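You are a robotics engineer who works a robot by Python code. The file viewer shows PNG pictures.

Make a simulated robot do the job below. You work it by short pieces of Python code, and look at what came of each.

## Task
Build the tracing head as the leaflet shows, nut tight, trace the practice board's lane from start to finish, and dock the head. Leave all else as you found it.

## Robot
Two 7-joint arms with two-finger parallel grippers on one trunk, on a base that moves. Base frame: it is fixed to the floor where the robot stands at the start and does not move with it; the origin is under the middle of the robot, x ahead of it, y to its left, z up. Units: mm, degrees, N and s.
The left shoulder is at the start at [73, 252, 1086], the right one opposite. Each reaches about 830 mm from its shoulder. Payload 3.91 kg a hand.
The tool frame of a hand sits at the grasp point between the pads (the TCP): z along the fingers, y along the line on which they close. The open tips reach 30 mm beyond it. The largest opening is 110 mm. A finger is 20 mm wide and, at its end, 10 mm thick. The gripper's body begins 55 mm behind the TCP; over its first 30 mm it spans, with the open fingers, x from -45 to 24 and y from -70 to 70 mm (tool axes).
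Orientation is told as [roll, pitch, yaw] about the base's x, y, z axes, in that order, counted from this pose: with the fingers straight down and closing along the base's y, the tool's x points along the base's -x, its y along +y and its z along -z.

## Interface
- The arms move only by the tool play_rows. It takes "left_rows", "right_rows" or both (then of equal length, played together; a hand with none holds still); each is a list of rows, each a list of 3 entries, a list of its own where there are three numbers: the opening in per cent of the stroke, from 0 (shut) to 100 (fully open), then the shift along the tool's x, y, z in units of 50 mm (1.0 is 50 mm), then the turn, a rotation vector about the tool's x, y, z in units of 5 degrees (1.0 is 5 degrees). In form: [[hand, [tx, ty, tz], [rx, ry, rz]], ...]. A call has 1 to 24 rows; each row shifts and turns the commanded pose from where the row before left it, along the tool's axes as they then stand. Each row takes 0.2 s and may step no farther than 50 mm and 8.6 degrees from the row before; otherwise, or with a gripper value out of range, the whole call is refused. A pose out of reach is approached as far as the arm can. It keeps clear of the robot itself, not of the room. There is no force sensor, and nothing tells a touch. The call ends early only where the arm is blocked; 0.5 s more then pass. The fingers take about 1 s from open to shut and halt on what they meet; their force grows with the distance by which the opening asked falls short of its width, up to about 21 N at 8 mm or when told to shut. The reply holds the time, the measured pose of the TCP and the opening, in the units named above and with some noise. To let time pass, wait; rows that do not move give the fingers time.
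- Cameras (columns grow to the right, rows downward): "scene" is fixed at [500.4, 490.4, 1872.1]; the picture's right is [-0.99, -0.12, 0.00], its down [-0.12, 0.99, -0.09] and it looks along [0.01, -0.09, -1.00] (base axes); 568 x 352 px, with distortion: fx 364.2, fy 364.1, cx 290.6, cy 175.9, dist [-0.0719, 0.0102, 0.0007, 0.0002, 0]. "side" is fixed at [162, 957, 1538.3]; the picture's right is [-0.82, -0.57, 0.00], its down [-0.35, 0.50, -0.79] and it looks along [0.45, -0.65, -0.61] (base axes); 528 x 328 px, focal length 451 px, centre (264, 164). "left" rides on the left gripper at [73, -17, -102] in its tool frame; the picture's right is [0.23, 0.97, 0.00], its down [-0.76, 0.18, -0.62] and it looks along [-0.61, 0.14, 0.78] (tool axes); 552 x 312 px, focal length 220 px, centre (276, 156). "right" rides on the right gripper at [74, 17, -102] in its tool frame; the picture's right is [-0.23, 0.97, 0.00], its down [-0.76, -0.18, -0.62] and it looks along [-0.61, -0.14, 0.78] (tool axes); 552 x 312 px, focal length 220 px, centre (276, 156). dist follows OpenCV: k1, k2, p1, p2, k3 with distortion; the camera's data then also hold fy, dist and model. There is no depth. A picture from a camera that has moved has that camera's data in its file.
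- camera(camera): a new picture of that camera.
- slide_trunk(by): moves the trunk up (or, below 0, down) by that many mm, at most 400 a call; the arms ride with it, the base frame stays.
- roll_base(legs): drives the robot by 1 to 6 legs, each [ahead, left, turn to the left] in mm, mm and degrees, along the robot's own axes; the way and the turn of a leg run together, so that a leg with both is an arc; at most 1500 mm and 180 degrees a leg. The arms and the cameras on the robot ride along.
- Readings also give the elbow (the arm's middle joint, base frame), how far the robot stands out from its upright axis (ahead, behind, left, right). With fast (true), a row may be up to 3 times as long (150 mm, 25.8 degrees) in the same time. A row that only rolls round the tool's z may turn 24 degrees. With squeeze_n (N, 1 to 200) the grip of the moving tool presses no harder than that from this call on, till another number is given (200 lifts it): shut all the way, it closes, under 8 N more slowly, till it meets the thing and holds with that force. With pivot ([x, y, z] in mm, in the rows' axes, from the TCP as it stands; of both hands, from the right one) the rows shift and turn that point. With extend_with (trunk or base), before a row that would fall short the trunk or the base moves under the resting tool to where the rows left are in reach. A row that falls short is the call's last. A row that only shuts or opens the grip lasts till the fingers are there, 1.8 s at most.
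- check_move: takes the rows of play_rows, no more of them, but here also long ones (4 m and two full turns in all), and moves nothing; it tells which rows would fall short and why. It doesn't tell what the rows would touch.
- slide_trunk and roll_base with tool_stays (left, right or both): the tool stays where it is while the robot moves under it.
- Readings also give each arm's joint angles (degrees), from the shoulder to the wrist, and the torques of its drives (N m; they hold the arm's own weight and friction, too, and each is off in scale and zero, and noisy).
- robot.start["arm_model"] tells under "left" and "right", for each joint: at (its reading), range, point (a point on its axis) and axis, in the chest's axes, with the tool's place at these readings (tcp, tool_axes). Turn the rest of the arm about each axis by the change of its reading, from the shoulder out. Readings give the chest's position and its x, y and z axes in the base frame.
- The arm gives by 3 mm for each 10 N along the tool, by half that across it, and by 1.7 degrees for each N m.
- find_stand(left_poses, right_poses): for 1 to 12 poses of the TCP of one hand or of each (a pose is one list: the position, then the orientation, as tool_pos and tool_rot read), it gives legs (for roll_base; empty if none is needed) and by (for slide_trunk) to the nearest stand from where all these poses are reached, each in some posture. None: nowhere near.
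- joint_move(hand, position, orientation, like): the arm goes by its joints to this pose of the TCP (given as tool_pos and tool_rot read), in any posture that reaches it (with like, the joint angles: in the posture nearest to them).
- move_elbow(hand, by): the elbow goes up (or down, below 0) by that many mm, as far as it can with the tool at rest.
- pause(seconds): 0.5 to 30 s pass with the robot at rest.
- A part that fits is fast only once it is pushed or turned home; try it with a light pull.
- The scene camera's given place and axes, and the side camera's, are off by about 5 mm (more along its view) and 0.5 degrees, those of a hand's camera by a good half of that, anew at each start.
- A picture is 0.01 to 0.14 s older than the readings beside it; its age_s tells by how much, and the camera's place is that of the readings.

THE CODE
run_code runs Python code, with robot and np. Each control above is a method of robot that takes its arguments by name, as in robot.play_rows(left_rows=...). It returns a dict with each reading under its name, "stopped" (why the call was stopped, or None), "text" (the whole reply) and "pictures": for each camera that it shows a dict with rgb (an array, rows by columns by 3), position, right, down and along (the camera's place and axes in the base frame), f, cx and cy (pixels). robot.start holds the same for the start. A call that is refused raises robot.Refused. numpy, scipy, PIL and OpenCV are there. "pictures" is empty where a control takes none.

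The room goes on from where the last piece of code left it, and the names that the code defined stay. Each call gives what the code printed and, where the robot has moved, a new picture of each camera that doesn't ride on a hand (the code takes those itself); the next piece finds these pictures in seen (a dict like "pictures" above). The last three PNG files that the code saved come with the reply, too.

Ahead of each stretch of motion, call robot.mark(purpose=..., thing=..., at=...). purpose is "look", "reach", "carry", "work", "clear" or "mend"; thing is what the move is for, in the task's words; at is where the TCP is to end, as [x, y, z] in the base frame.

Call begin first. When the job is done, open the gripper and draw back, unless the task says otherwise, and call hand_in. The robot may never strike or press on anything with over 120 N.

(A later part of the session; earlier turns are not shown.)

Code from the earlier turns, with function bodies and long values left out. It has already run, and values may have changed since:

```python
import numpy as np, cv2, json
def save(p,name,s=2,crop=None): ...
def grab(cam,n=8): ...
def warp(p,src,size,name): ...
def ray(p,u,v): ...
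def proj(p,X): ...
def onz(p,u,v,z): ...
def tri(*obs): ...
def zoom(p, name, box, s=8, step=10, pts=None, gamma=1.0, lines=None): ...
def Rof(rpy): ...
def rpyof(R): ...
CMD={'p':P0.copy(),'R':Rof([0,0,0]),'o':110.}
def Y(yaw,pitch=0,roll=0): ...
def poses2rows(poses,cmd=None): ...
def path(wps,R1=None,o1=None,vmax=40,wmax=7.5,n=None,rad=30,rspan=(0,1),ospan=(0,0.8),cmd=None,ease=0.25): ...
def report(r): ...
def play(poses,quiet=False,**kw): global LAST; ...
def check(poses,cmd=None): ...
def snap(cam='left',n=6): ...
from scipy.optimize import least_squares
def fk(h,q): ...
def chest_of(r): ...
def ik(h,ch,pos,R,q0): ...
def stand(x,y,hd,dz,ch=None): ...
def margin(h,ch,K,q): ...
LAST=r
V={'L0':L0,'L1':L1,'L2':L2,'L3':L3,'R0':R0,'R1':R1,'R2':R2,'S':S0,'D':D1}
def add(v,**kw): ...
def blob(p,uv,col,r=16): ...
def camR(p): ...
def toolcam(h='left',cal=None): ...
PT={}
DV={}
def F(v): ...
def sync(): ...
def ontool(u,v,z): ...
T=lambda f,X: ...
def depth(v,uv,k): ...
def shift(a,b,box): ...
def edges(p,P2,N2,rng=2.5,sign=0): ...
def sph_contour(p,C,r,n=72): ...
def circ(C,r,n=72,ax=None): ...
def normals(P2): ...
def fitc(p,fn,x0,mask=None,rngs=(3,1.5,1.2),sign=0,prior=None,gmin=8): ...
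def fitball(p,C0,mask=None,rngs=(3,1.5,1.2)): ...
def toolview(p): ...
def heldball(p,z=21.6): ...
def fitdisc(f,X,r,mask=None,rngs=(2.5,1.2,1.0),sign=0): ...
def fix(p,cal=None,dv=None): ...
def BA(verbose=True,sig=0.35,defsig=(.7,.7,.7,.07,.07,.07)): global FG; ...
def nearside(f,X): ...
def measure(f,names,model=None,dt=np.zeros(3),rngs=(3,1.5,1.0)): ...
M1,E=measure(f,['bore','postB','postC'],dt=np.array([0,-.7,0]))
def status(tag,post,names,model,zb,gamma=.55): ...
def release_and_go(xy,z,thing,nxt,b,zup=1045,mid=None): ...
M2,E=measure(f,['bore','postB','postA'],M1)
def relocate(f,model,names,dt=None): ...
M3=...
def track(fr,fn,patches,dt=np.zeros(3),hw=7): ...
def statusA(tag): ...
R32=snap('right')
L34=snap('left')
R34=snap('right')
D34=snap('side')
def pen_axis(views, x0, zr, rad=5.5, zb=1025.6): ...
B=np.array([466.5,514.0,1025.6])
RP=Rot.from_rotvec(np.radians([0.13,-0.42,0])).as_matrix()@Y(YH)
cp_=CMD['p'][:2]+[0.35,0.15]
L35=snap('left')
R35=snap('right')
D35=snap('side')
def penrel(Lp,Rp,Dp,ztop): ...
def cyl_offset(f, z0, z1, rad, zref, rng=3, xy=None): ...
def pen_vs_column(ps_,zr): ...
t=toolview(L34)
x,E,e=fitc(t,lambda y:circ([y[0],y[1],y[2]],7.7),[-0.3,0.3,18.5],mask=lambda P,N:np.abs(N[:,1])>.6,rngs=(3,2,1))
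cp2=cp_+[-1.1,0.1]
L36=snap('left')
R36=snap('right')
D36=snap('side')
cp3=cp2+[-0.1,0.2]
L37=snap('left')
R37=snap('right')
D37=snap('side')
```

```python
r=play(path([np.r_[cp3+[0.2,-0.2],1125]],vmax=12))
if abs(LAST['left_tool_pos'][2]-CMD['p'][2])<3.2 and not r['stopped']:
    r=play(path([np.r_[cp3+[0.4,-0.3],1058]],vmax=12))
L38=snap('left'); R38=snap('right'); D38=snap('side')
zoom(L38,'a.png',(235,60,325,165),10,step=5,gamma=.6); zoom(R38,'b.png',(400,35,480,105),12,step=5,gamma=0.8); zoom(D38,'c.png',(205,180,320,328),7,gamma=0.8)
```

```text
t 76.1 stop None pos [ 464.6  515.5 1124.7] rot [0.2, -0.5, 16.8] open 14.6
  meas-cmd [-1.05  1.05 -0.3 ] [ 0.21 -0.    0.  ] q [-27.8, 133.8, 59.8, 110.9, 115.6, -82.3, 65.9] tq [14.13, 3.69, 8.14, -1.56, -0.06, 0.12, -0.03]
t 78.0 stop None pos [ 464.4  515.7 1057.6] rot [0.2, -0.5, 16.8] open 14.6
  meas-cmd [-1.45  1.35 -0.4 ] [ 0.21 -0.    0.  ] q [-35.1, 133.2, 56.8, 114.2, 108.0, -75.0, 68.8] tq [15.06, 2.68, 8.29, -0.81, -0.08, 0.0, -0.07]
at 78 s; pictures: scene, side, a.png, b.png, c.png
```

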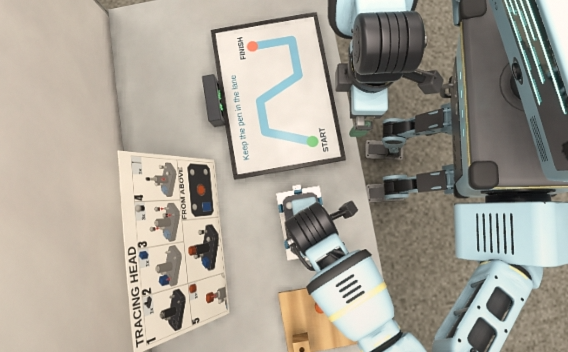

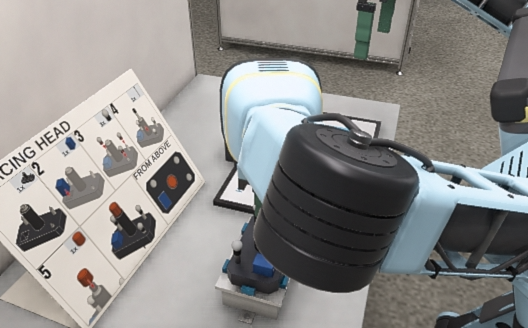

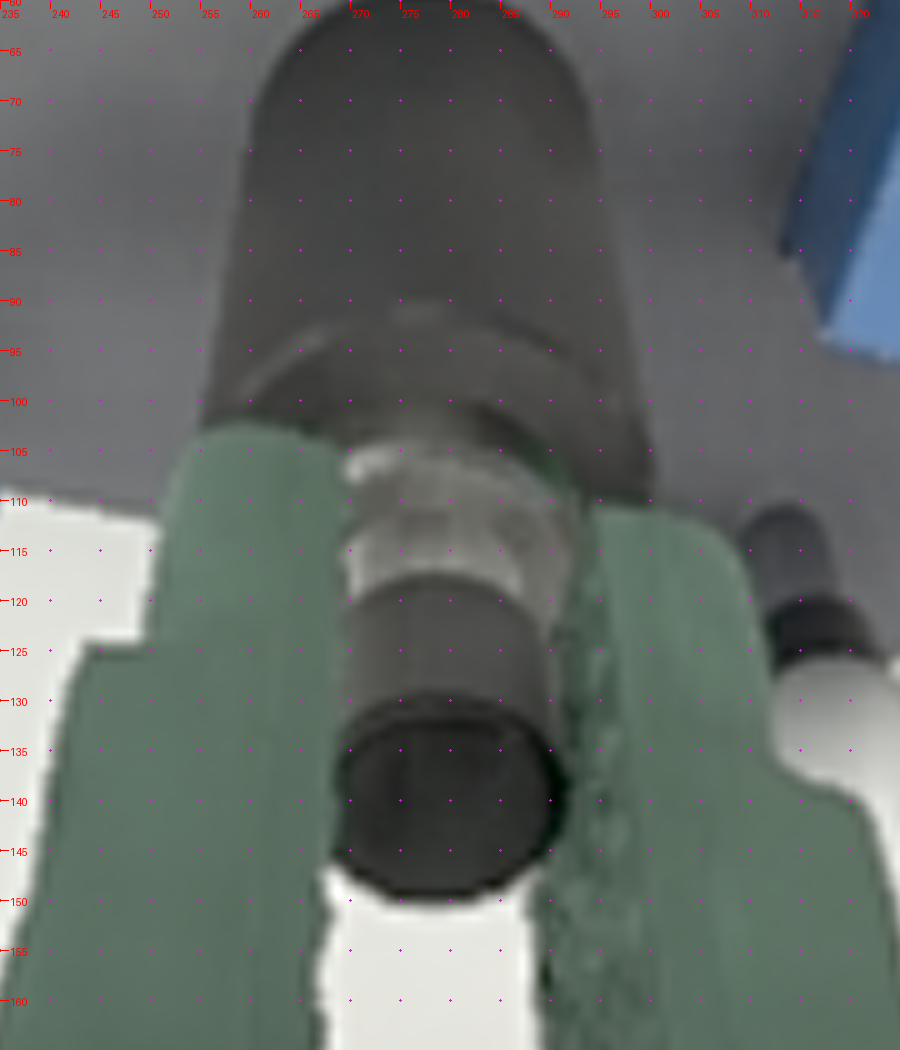

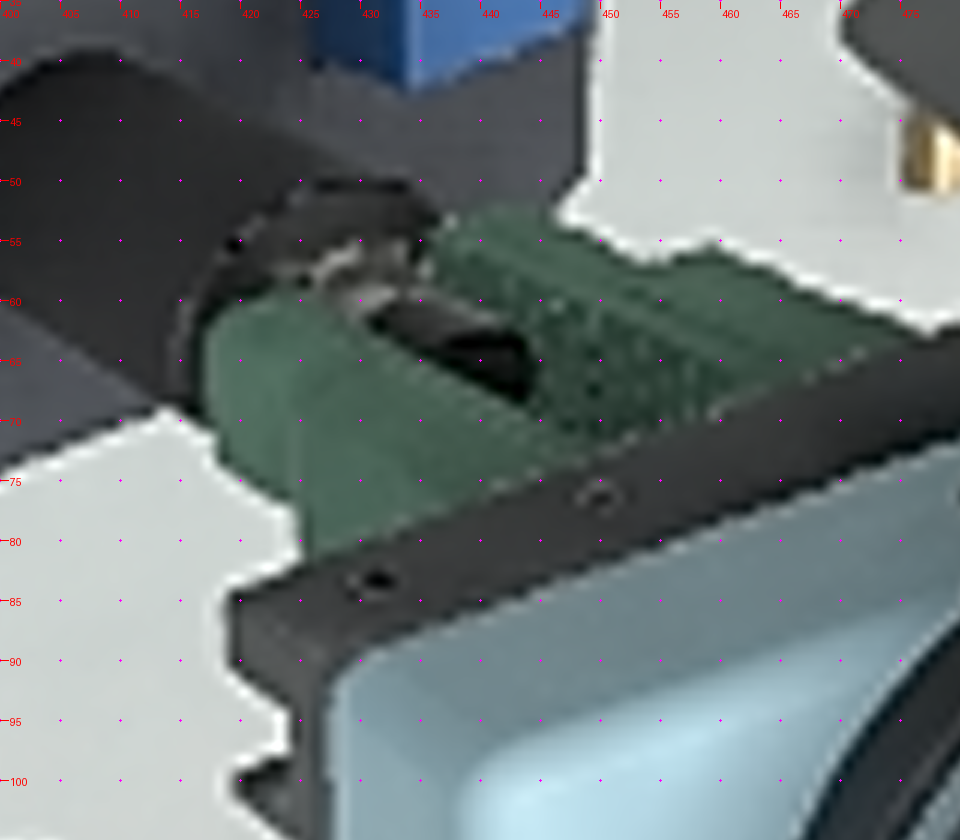

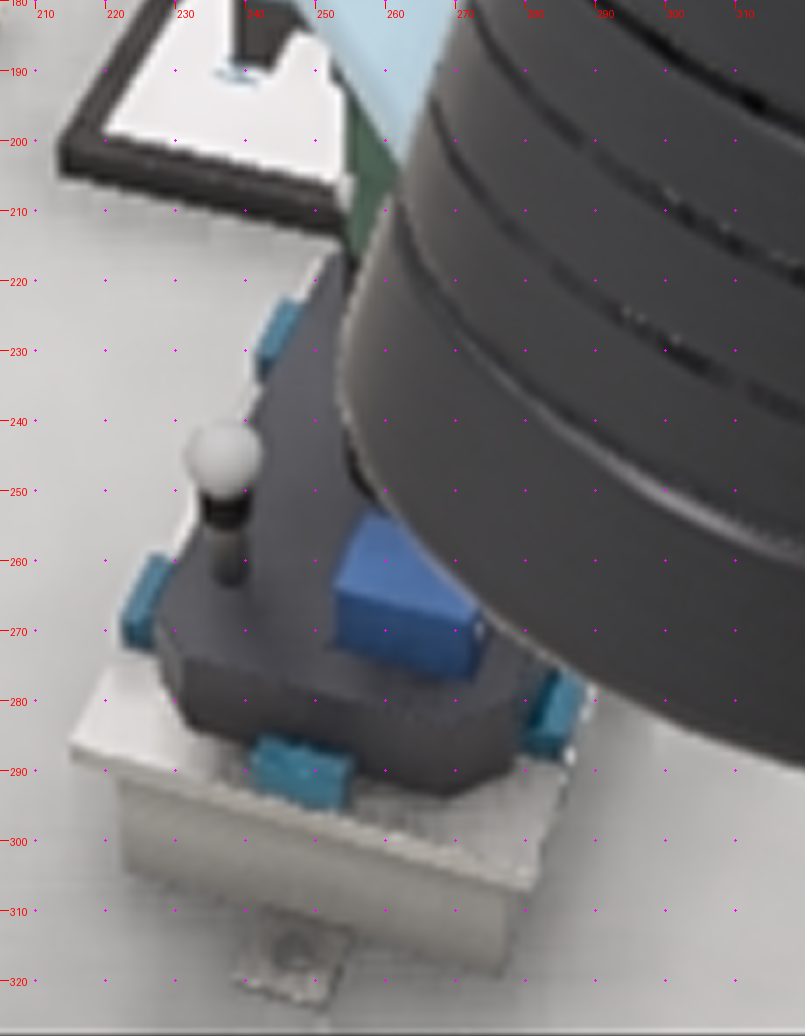

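```python
pz=CMD['p'].copy()
r=play([(pz,RP,20),(pz,RP,20)])
L39=snap('left'); R39=snap('right')
zoom(L39,'a.png',(235,60,325,165),10,step=5,gamma=.6); zoom(R39,'b.png',(400,35,480,105),12,step=5,gamma=0.8)
t=toolview(L39); x,E,e=fitc(t,lambda y:circ([0.0,y[0],y[1]],7.7),[0.,17.],mask=lambda P,N:N[:,1]>.3,rngs=(5,2,1),sign=1); print('cap top z in tool',x)
```

```text
t 78.8 stop None pos [ 464.4  515.7 1057.6] rot [0.2, -0.5, 16.8] open 19.4
  meas-cmd [-1.45  1.35 -0.4 ] [ 0.21 -0.    0.  ] q [-35.1, 133.2, 56.8, 114.2, 108.0, -75.0, 68.8] tq [15.02, 2.92, 8.15, -0.97, -0.02, 0.02, -0.08]
cap top z in tool [-0.01709619 15.14796905]
at 79 s; pictures: scene, side, a.png, b.png
```

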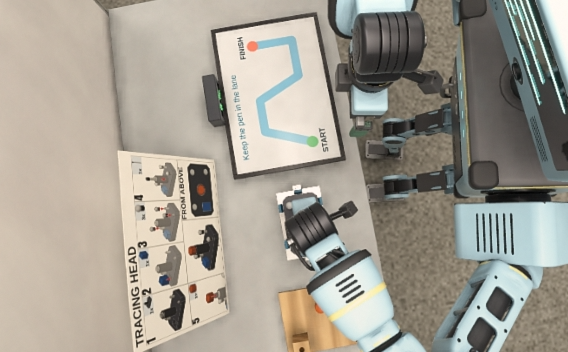

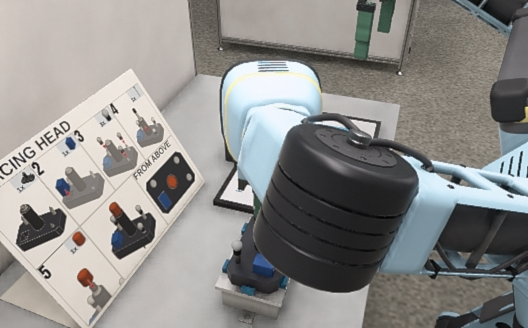

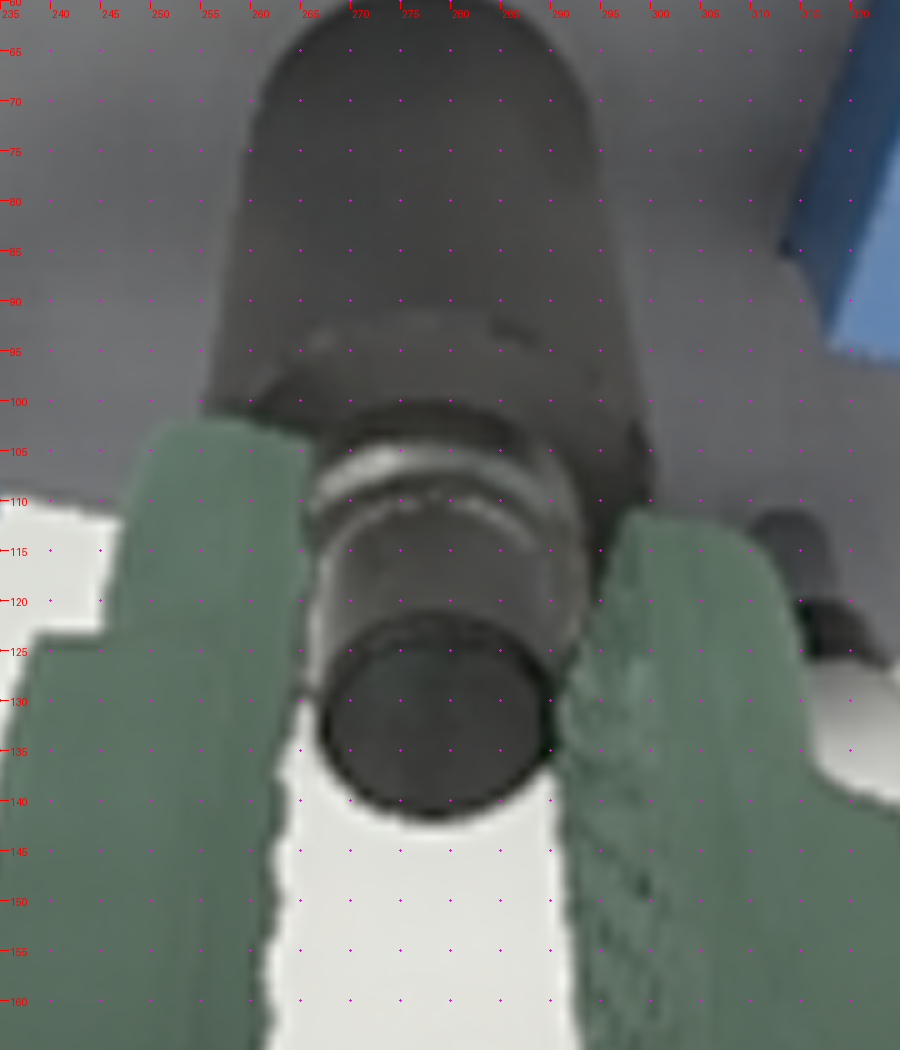

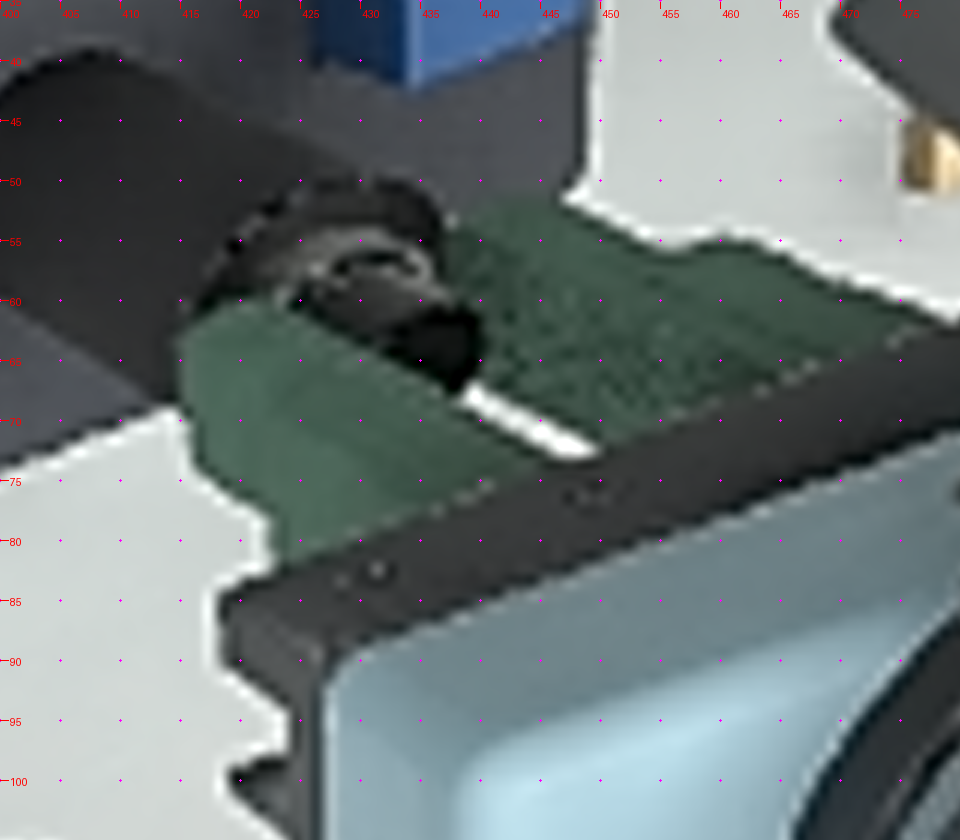

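```python
def near_edge(p,v0,u=278.3,sign=0,rng=2):
    P=np.array([[u+d,v0+0.04*d*d] for d in np.arange(-2,2.1,1.)]); E,g=edges(p,P,np.tile([0,1.],(5,1)),rng,sign); return np.mean(E[:,1]-0.04*np.arange(-2,2.1,1.)**2).round(2)
for p in(L34,L38,L39): print(np.round(p['rgb'][98:145,277:280].mean((1,2))).astype(int))
t=toolcam()
for z in(28,30,32,34): print(z,'collar',proj(t,circ([0,0,z],10.9,180))[:,1].min().round(2),'cap',proj(t,circ([0,0,z],7.7,180))[:,1].min().round(2),proj(t,circ([0,0,z],7.7,180))[:,1].max().round(2))
for z in(6.4,15.15,17.5): print(z,proj(t,circ([0,0,z],7.7,180))[:,1].min().round(2),proj(t,circ([0,0,z],7.7,180))[:,1].max().round(2))
f=fix(L39)
for k,X in(('ballC',np.r_[M1['postC'][:2],982.5]),('ballB',np.r_[M2['postB'][:2],982.3]),('ballA',np.r_[M3['postA'][:2],966.1])):
    print(k,proj(f,X))
save(L39,'a.png',2.5)
```

```text
[149 148 147 147 148 146 143 138 137 140 124  59  41  45  45  43  41  40  39  38  37  22  17  18   6   7   8   8   9  10  10  12  13  13  15  15  18  19  20  20  13  42
 145 246 240 233 235]
[33 31 32 36 40 43 51 53 68 66 62 62 61 48 50 57 68 77 86 41 28 33 33 34 35 36 35 35 35 35 35 20 17 16  7 11 12 12 12 13 14 14 14 15 16 16 17]
[ 32  30  16  15  17  20  40  61  57  28  23  31  26  23  25  26  27  28  29  30  32  33  32  17  19  17  16  19  20  19  18  19  20  20  20  21  21  21  21  22  23  23
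  21  15 100 214 206]
28 collar 106.74 cap 111.34 131.75
30 collar 105.34 cap 109.9 130.2
32 collar 103.97 cap 108.5 128.67
34 collar 102.63 cap 107.13 127.18
6.4 129.12 150.82
15.15 121.36 142.55
17.5 119.42 140.46
ballC [[317.15616057 135.52865778]]
ballB [[212.52354078 111.58099709]]
ballA [[218.3931242  39.1508498]]
at 79 s; pictures: a.png
```

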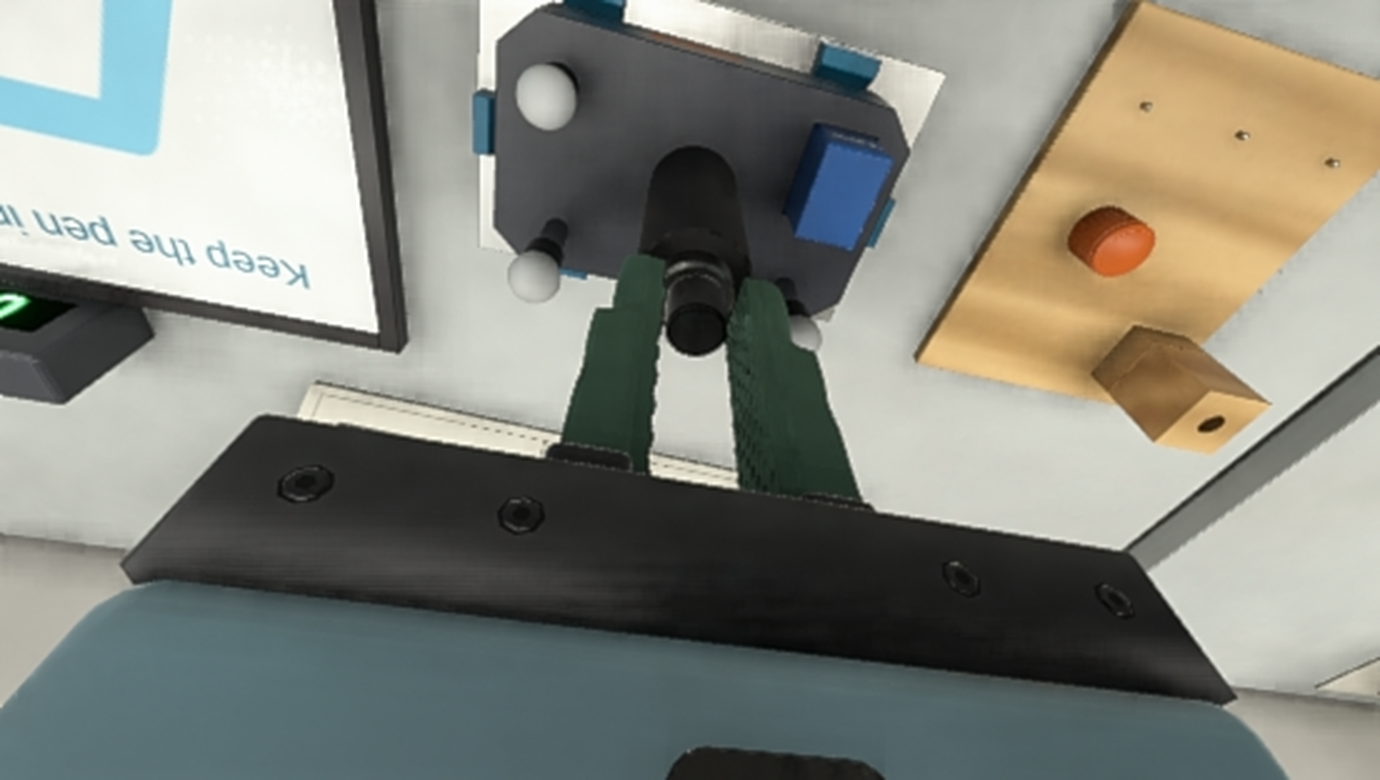

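```python
robot.mark(purpose='work',thing='pen',at=[pz[0],pz[1],1059])
pz2=pz+[0.0,0,4]
r=play([(pz2,RP,19),(pz2,RP,0)])
L40=snap('left')
def capz(p,z0):
    t=toolview(p); x,E,e=fitc(t,lambda y:circ([0.0,y[0],y[1]],7.7),[0.,z0],mask=lambda P,N:N[:,1]>.6,rngs=(4,2,1),sign=1); return round(x[1],2)
print('cap top z',capz(L40,19))
r=play([(pz2-[0,0,h],RP,0) for h in(2.5,5,7.5)])
L41=snap('left'); print('cap top z',capz(L41,19))
for p in(L40,L41): print(np.round(p['rgb'][94:125,277:280].mean((1,2))).astype(int))
print('column',shift(L40,L41,(255,52,300,70)),'ballB',shift(L40,L41,(195,95,230,128)))
zoom(L40,'a.png',(245,80,315,150),12,step=5,gamma=.5); zoom(L41,'b.png',(245,80,315,150),12,step=5,gamma=.5)
```

```text
t 79.5 stop None pos [ 464.   515.  1061.9] rot [0.2, -0.4, 16.8] open 14.7
  meas-cmd [-1.85  0.65 -0.1 ] [0.18 0.09 0.  ] q [-34.7, 133.2, 57.0, 114.1, 108.4, -75.4, 68.6] tq [15.27, 2.14, 8.29, -1.16, -0.03, 0.02, -0.07]
cap top z 17.52
t 80.3 stop None pos [ 465.4  515.9 1059.3] rot [0.2, -0.6, 16.8] open 14.7
  meas-cmd [-0.45  1.55  4.8 ] [ 0.23 -0.1   0.  ] q [-34.9, 133.3, 56.8, 114.0, 108.1, -75.0, 68.7] tq [10.32, 3.6, 5.15, 0.0, -0.06, 0.56, -0.06]
cap top z 17.51
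[32 32 32 28 17 17 18 26 54 55 50 39 35 40 63 37 31 34 34 35 36 37 37 37 37 24 22 24 15 17 17]
[33 33 33 33 29 31 36 39 44 64 65 35 23 30 45 25 22 25 27 29 31 33 34 35 36 23 25 27 12 15 16]
column (array([0.18, 0.01]), 0.996) ballB (array([-0.4 ,  0.32]), 0.996)
at 80 s; pictures: scene, side, a.png, b.png
```

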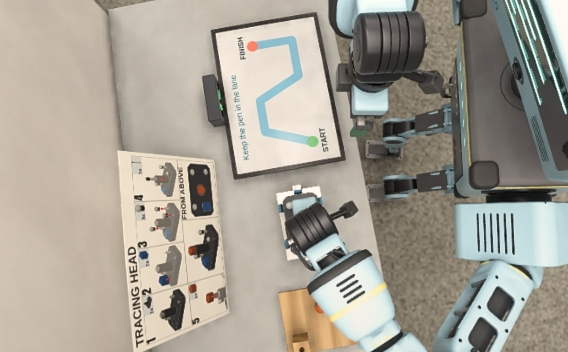

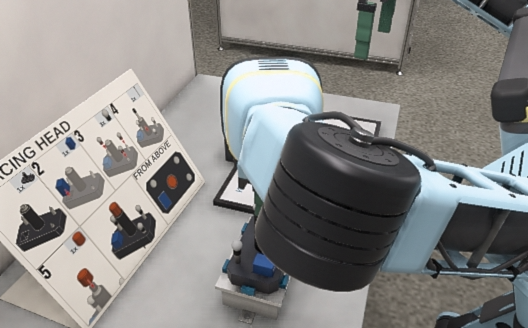

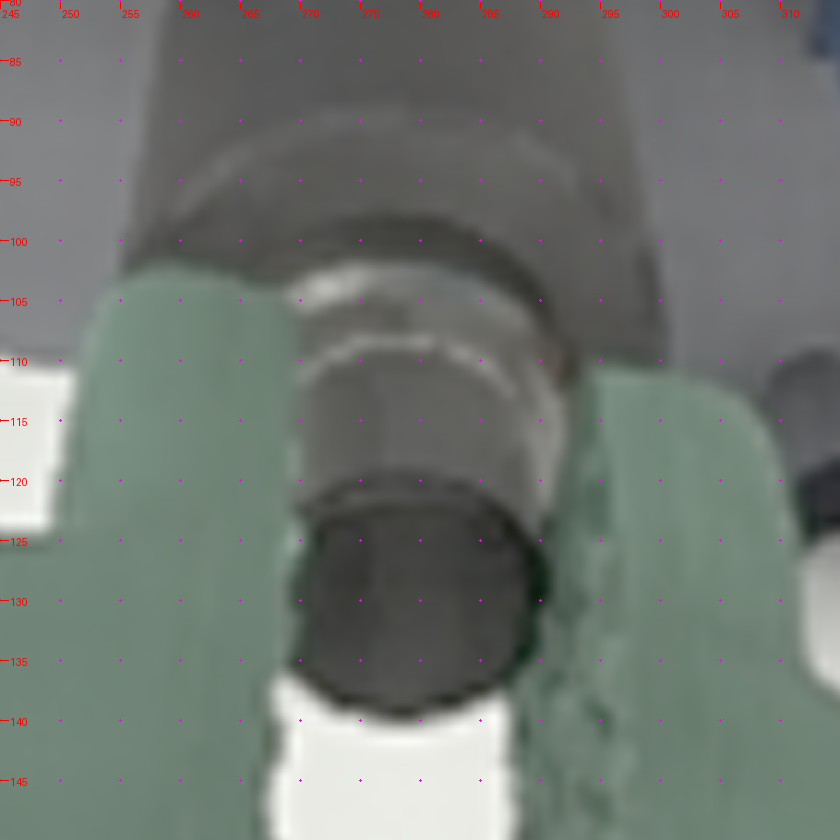

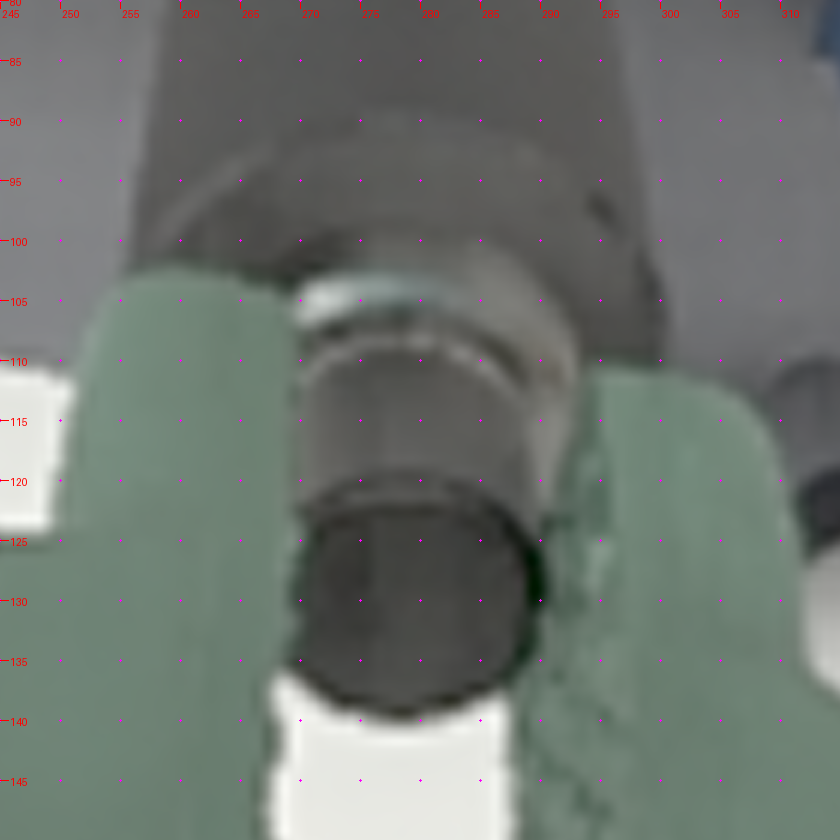

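```python
N0=PT['nut'].copy(); ng=np.array([N0[0],N0[1],903.8]); YN=106.8
ps0=[(pz2-[0,0,3],RP,0),(pz2-[0,0,3],RP,24),(pz2-[0,0,3],RP,24)]
cm=dict(p=ps0[-1][0],R=RP,o=24)
ps=path([(pz[0],pz[1],1105),(ng[0]+8,ng[1]-25,1040),(ng[0],ng[1],970),ng],Y(YN),48,n=19,rad=30,rspan=(0.12,0.85),ospan=(0.15,0.7),ease=0.15,cmd=cm)
print(max(np.linalg.norm(r[2]) for r in poses2rows(ps,cm))*5)
for q,_,_ in ps[:10]: print(q.round(0),round(np.linalg.norm(q[:2]-B[:2])))
check(ps0+ps)
robot.mark(purpose='clear',thing='pen',at=[pz[0],pz[1],1095])
play(ps0[1:],quiet=True)
robot.mark(purpose='reach',thing='nut',at=list(ng))
r=play(ps); print(LAST['left_elbow'])
L42=snap('left'); f=fix(L42); V['L42']=L42; R42=snap('right'); D42=snap('side')
zoom(L42,'a.png',(225,80,335,175),10,step=5,gamma=.8,pts=list(proj(f,circ(N0,15,12)))+list(proj(f,circ([N0[0],N0[1],869.5],15,12)))); save(L42,'b.png',2.5); zoom(R42,'c.png',(330,0,460,95),9,gamma=0.7)
```

```text
7.633983071904903
[ 466.  514. 1063.] 1
[ 466.  514. 1075.] 1
[ 464.  520. 1094.] 7
[ 457.  541. 1096.] 29
[ 450.  562. 1089.] 51
[ 443.  583. 1081.] 73
[ 436.  604. 1074.] 95
[ 429.  625. 1067.] 117
[ 422.  646. 1060.] 140
[ 415.  668. 1052.] 162
every row is in reach
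t 85.5 stop None pos [393.6 730.  902.1] rot [-0.1, 0.1, 106.7] open 47.4
  meas-cmd [-1.78  1.31 -1.7 ] [-0.07 -0.12 -0.1 ] q [-34.0, 103.2, 32.8, 110.2, 89.1, -65.6, 130.0] tq [10.62, 6.61, 8.31, 1.38, -0.1, 0.05, -0.06]
[120.1, 815.3, 1217.1]
at 86 s; pictures: scene, side, a.png, b.png, c.png
```

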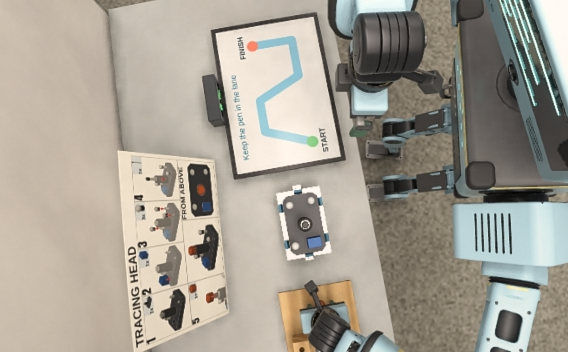

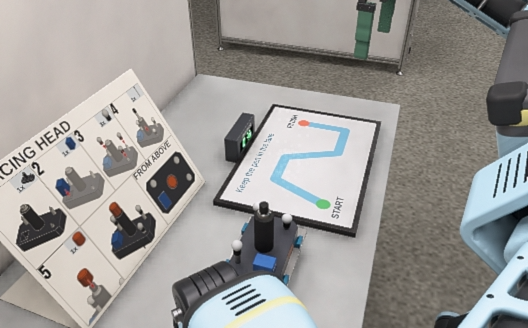

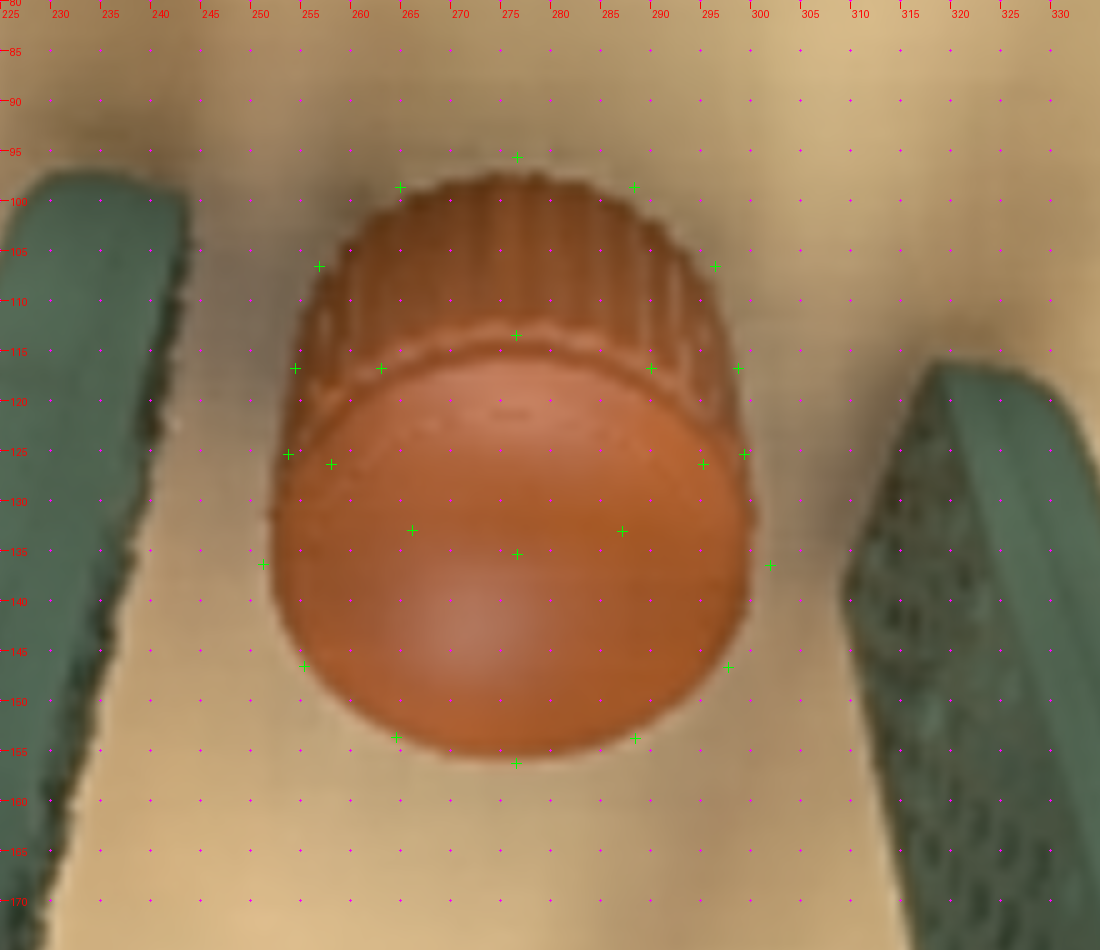

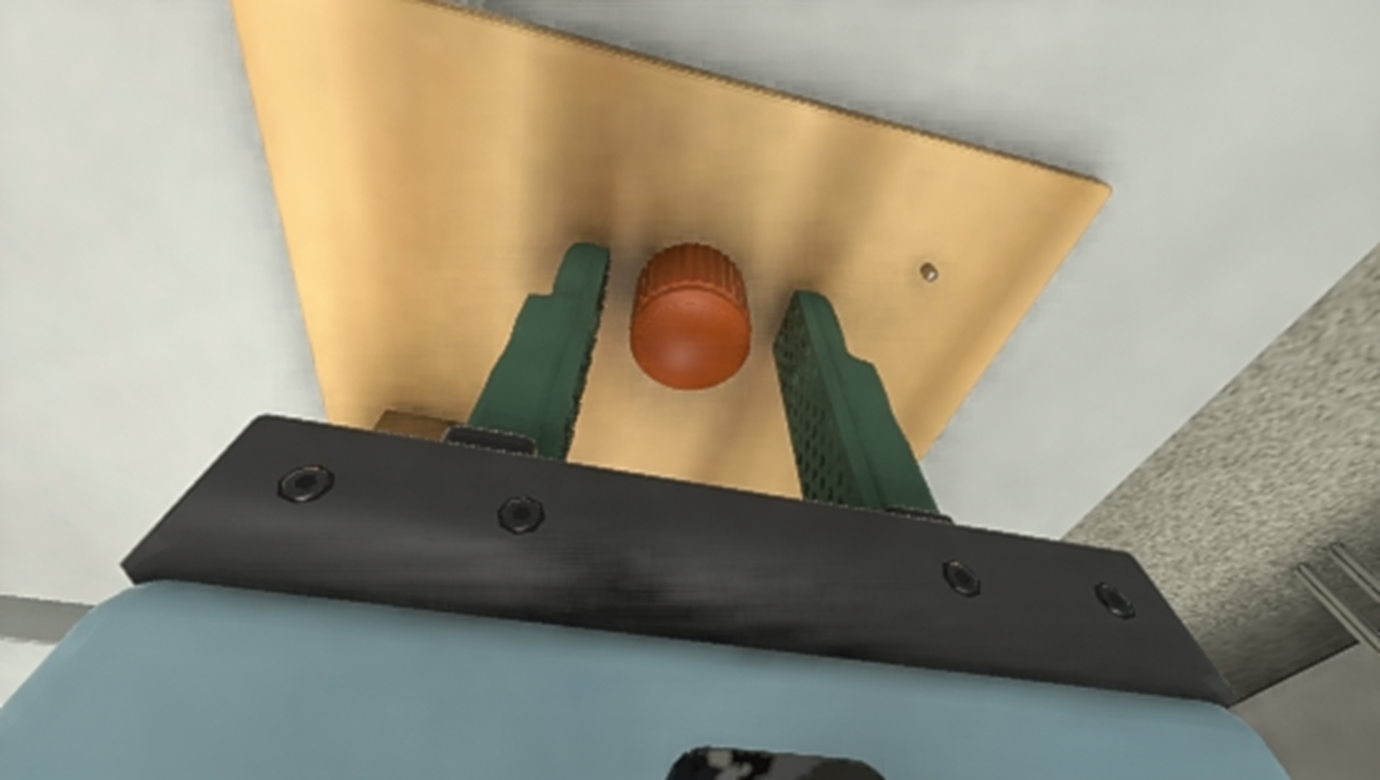

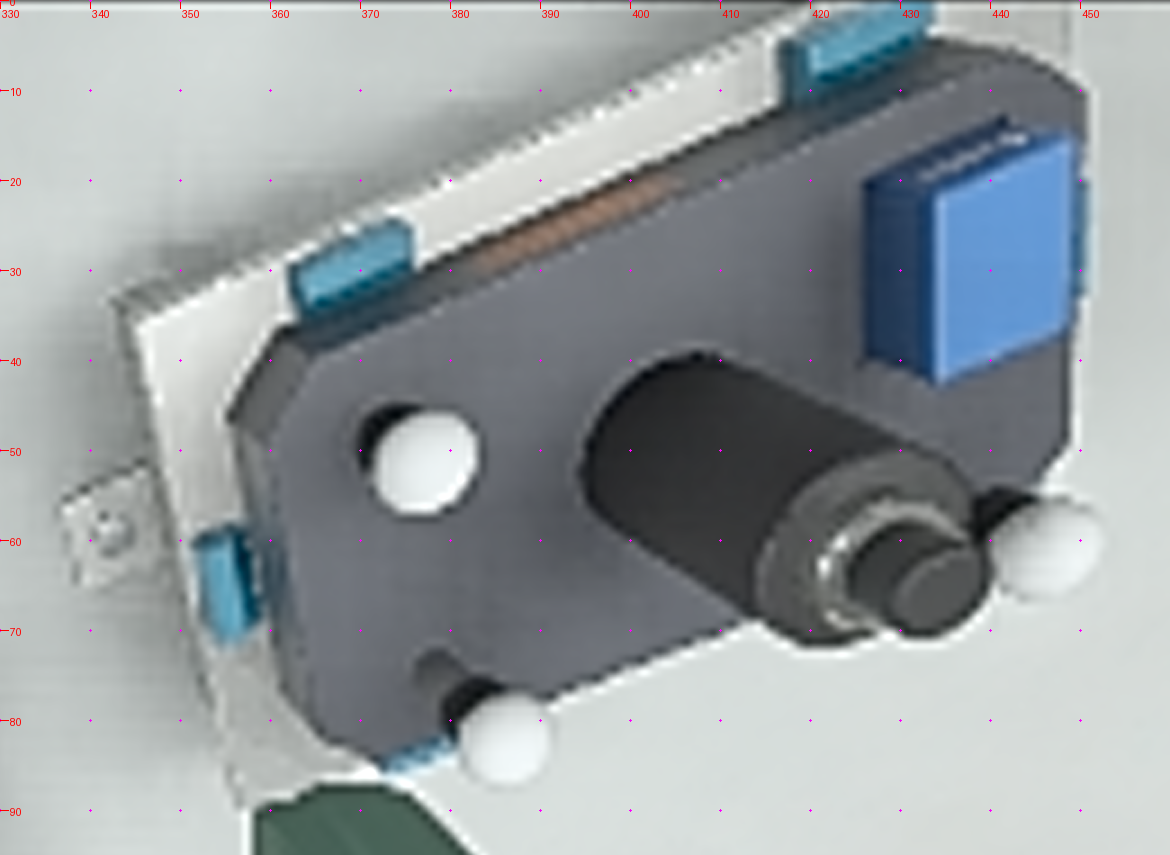

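```python
add('L42',nut=(276.2,135.8),tray1=(445,76))
BA(False,defsig=(.8,.8,.8,.07,.07,.07)); f=F('L42'); N0=PT['nut']; print(N0,DV['L42'].round(2))
xb,E,e=fitc(f,lambda y:circ([y[0],y[1],869.3],y[2]),[N0[0],N0[1],14.3],mask=lambda P,N:N[:,1]<0.0); print('bottom',xb.round(2),T(f,[xb[0],xb[1],869.3]).round(2))
xt,E2,e=fitc(f,lambda y:circ([y[0],y[1],892.5],y[2]),[N0[0],N0[1],14.3],mask=lambda P,N:N[:,1]>0.0); print('top',xt.round(2),T(f,[xt[0],xt[1],892.5]).round(2))
zoom(L42,'a.png',(240,90,315,165),12,step=5,gamma=.8,pts=list(E)+list(E2))
fd=fix(D42); pts=list(proj(fd,circ([466.3,514.7,1039.6],7.7,12)))+list(proj(fd,circ([466.3,514.7,1025.6],7.7,12)))
zoom(D42,'b.png',(248,192,282,228),26,step=5,gamma=0.6,pts=pts)
fr=fix(R42); C,rr,E,e=fitdisc(fix(R32),B,6.2,sign=1); print('bore by right',C)
pts=list(proj(fr,circ([C[0],C[1],1039.6],7.7,12)))+list(proj(fr,circ([C[0],C[1],1025.6],7.7,12)))
zoom(R42,'c.png',(410,45,450,80),26,step=5,gamma=0.6,pts=pts)
```

```text
left [-1.87 -1.34  1.51  0.1  -0.08 -0.19] +- [0.46 0.28 1.06 0.08 0.11 0.09] finger [ 9.47  0.86 29.81] rms 0.52
resid D dk2 [-0.4 -0.9]
[395.38829849 728.64477056 893.2412614 ] [ 0.06 -0.65  0.93 -0.   -0.01  0.03]
bottom [394.93 729.58  15.03] [-0.78 -1.31 33.91]
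top [394.75 729.83  14.57] [-1.04 -1.31 10.71]
bore by right [ 466.12142551  512.87438508 1025.6       ]
at 86 s; pictures: a.png, b.png, c.png
```

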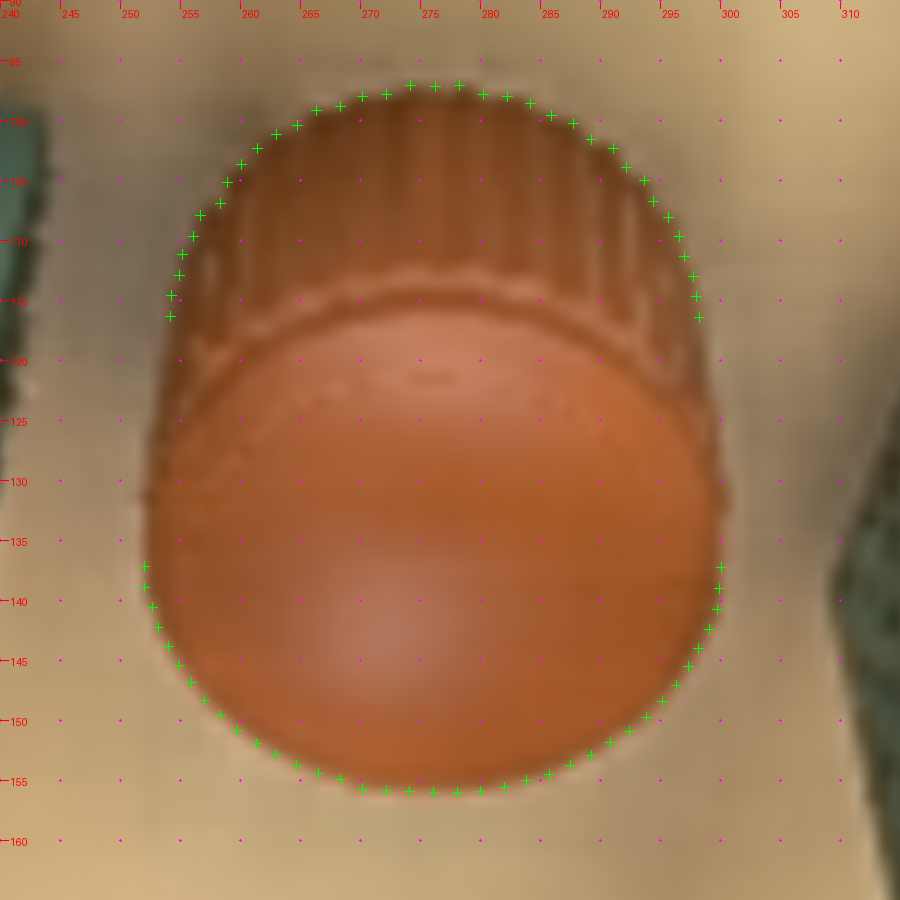

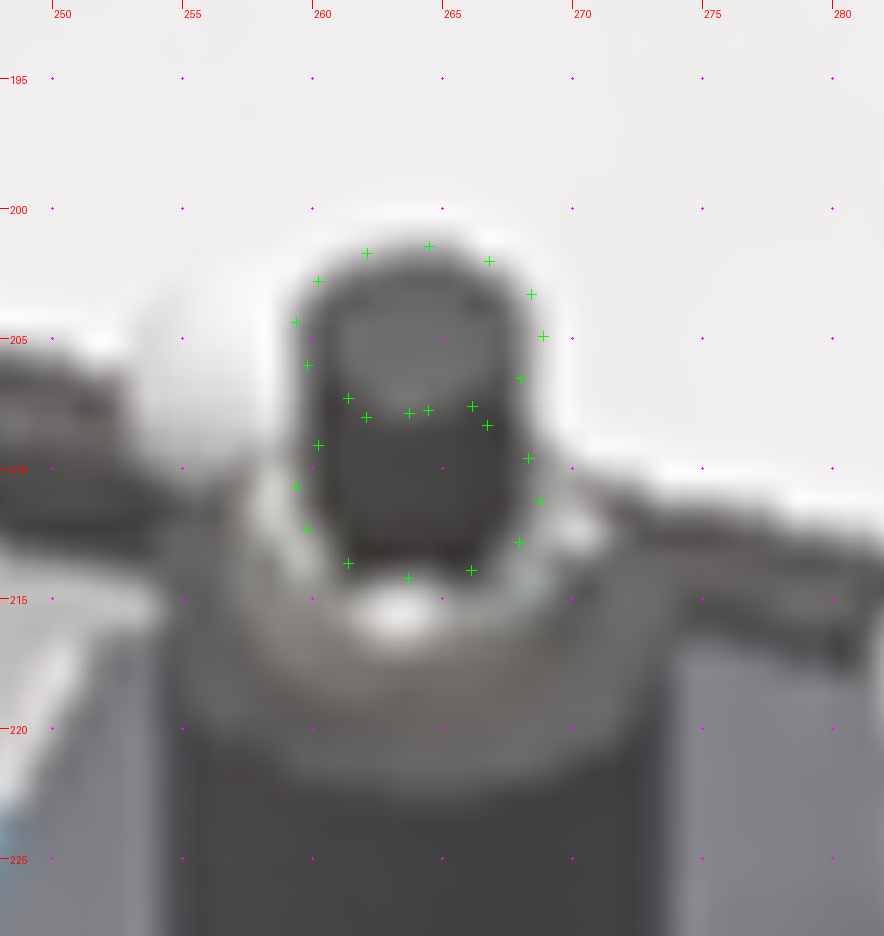

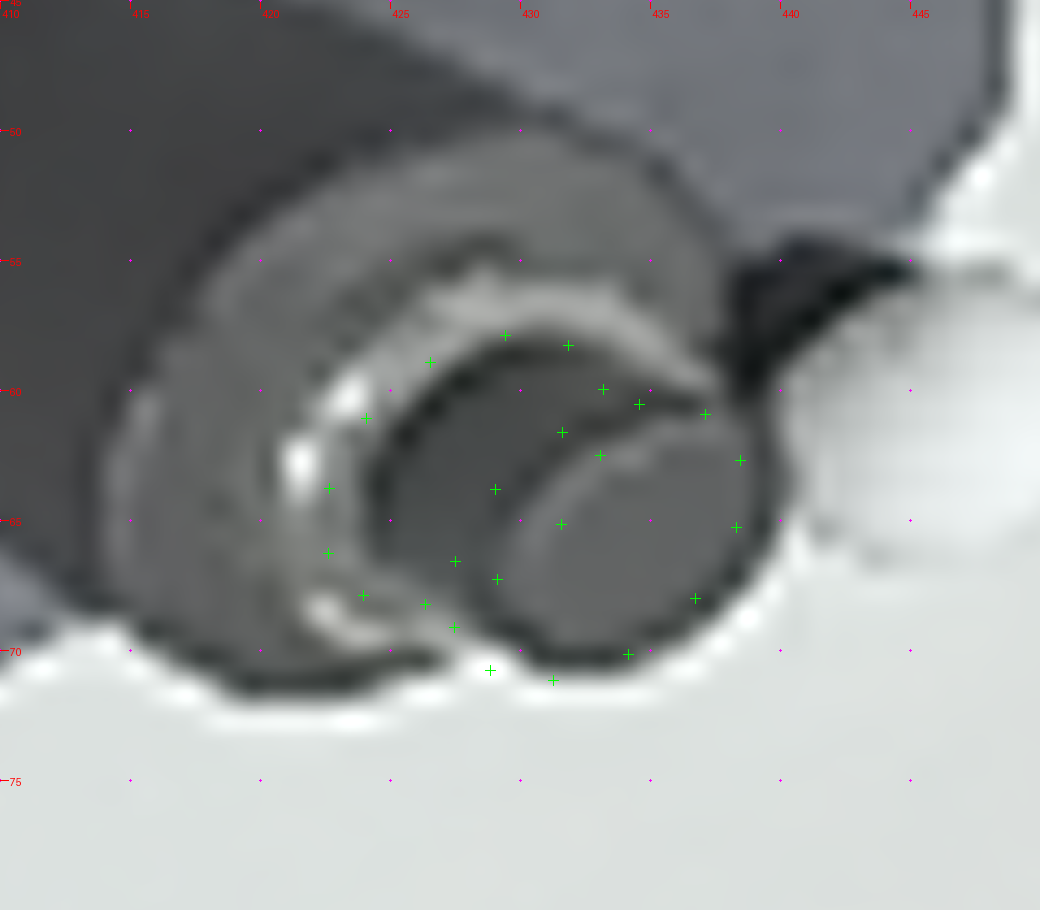

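```python
d=f['tR']@np.array([-0.8,-1.4,0]); tp=CMD['p']+d
r=play([(tp,Y(YN),38),(tp,Y(YN),0)])
L43=snap('left')
def heldnut(p,zb=34.0):
    t=toolview(p)
    xb,E,e=fitc(t,lambda y:circ([y[0],y[1],zb],15.03),[0,0],mask=lambda P,N:N[:,1]<-0.4)
    xt,E2,e2=fitc(t,lambda y:circ([y[0],y[1],zb-23.2],14.57),[0,0],mask=lambda P,N:N[:,1]>0.4)
    print('nut bottom',xb.round(2),'top',xt.round(2),round(e,2),round(e2,2)); return xb,xt,list(E)+list(E2)
xb,xt,E=heldnut(L43); zoom(L43,'b.png',(240,90,315,165),10,step=5,gamma=.8,pts=E)
if 27<LAST['left_opening']<31:
    ps=path([(tp[0],tp[1],1030),(445,575,1102),(466.3,514.7,1102),(466.3,514.7,1084)],None,0,vmax=28,rad=45,ease=0.2)
    for q,_,_ in ps[-8:]: print(q.round(0),round(np.linalg.norm(q[:2]-B[:2])))
    check(ps)
```

```text
t 86.2 stop None pos [394.1 730.1 901.9] rot [-0.1, 0.1, 106.7] open 28.7
  meas-cmd [-2.39  0.24 -1.9 ] [-0.07 -0.12 -0.1 ] q [-34.0, 103.3, 32.8, 110.1, 89.2, -65.5, 129.9] tq [11.24, 6.67, 8.2, 1.22, -0.08, 0.03, -0.02]
nut bottom [-1.03  0.41] top [-1.56  0.63] 0.13 0.09
[ 426.  637. 1073.] 129
[ 433.  613. 1084.] 105
[ 441.  589. 1094.] 79
[ 449.  564. 1100.] 53
[ 458.  540. 1102.] 27
[ 464.  522. 1097.] 8
[ 466.  515. 1088.] 1
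[ 466.  515. 1084.] 1
every row is in reach
at 86 s; pictures: scene, side, b.png
```

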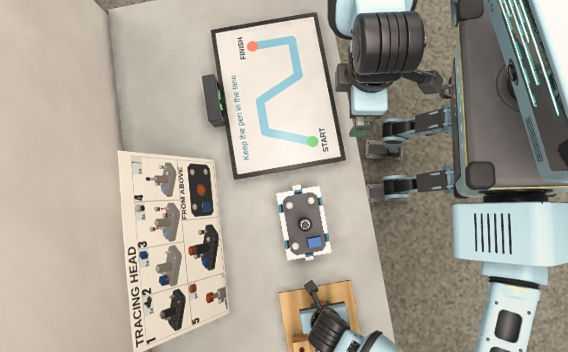

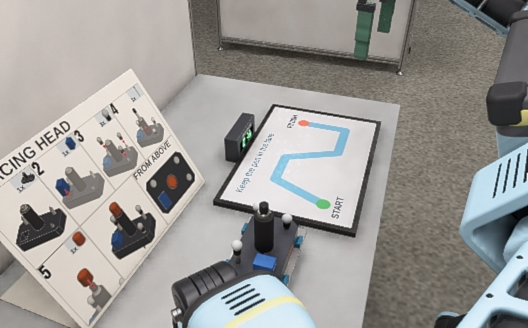

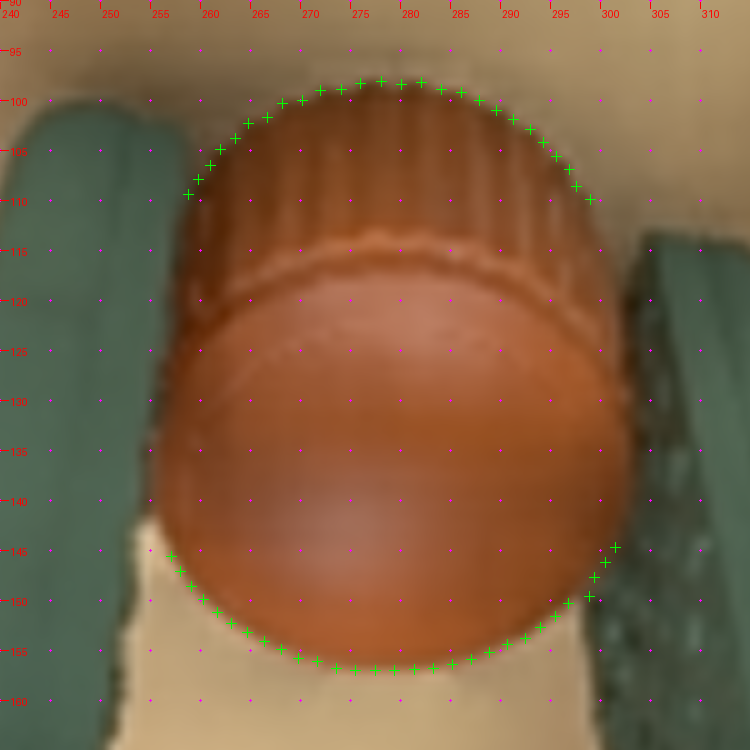

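```python
robot.mark(purpose='carry',thing='nut',at=[466.3,514.7,1059])
r=play(ps); print(LAST['left_elbow'])
L44=snap('left'); R44=snap('right'); D44=snap('side'); f=fix(L44)
xb,xt,E=heldnut(L44)
zoom(L44,'a.png',(200,20,360,170),8,gamma=.6,pts=E); zoom(R44,'b.png',(400,35,480,105),13,step=5,gamma=0.8); zoom(D44,'c.png',(225,150,305,270),9,step=5,gamma=0.8)
```

```text
t 90.1 stop None pos [ 463.8  514.5 1083.8] rot [-0.1, 0.1, 106.7] open 28.7
  meas-cmd [-2.5 -0.2 -0.2] [-0.07 -0.12 -0.1 ] q [-29.7, 134.9, 53.9, 113.1, 113.1, -74.9, 156.4] tq [14.63, 2.97, 7.96, -1.7, -0.05, 0.08, -0.1]
[251.3, 724.7, 1341.6]
nut bottom [-0.85  0.44] top [-1.66  0.63] 0.15 0.13
at 90 s; pictures: scene, side, a.png, b.png, c.png
```

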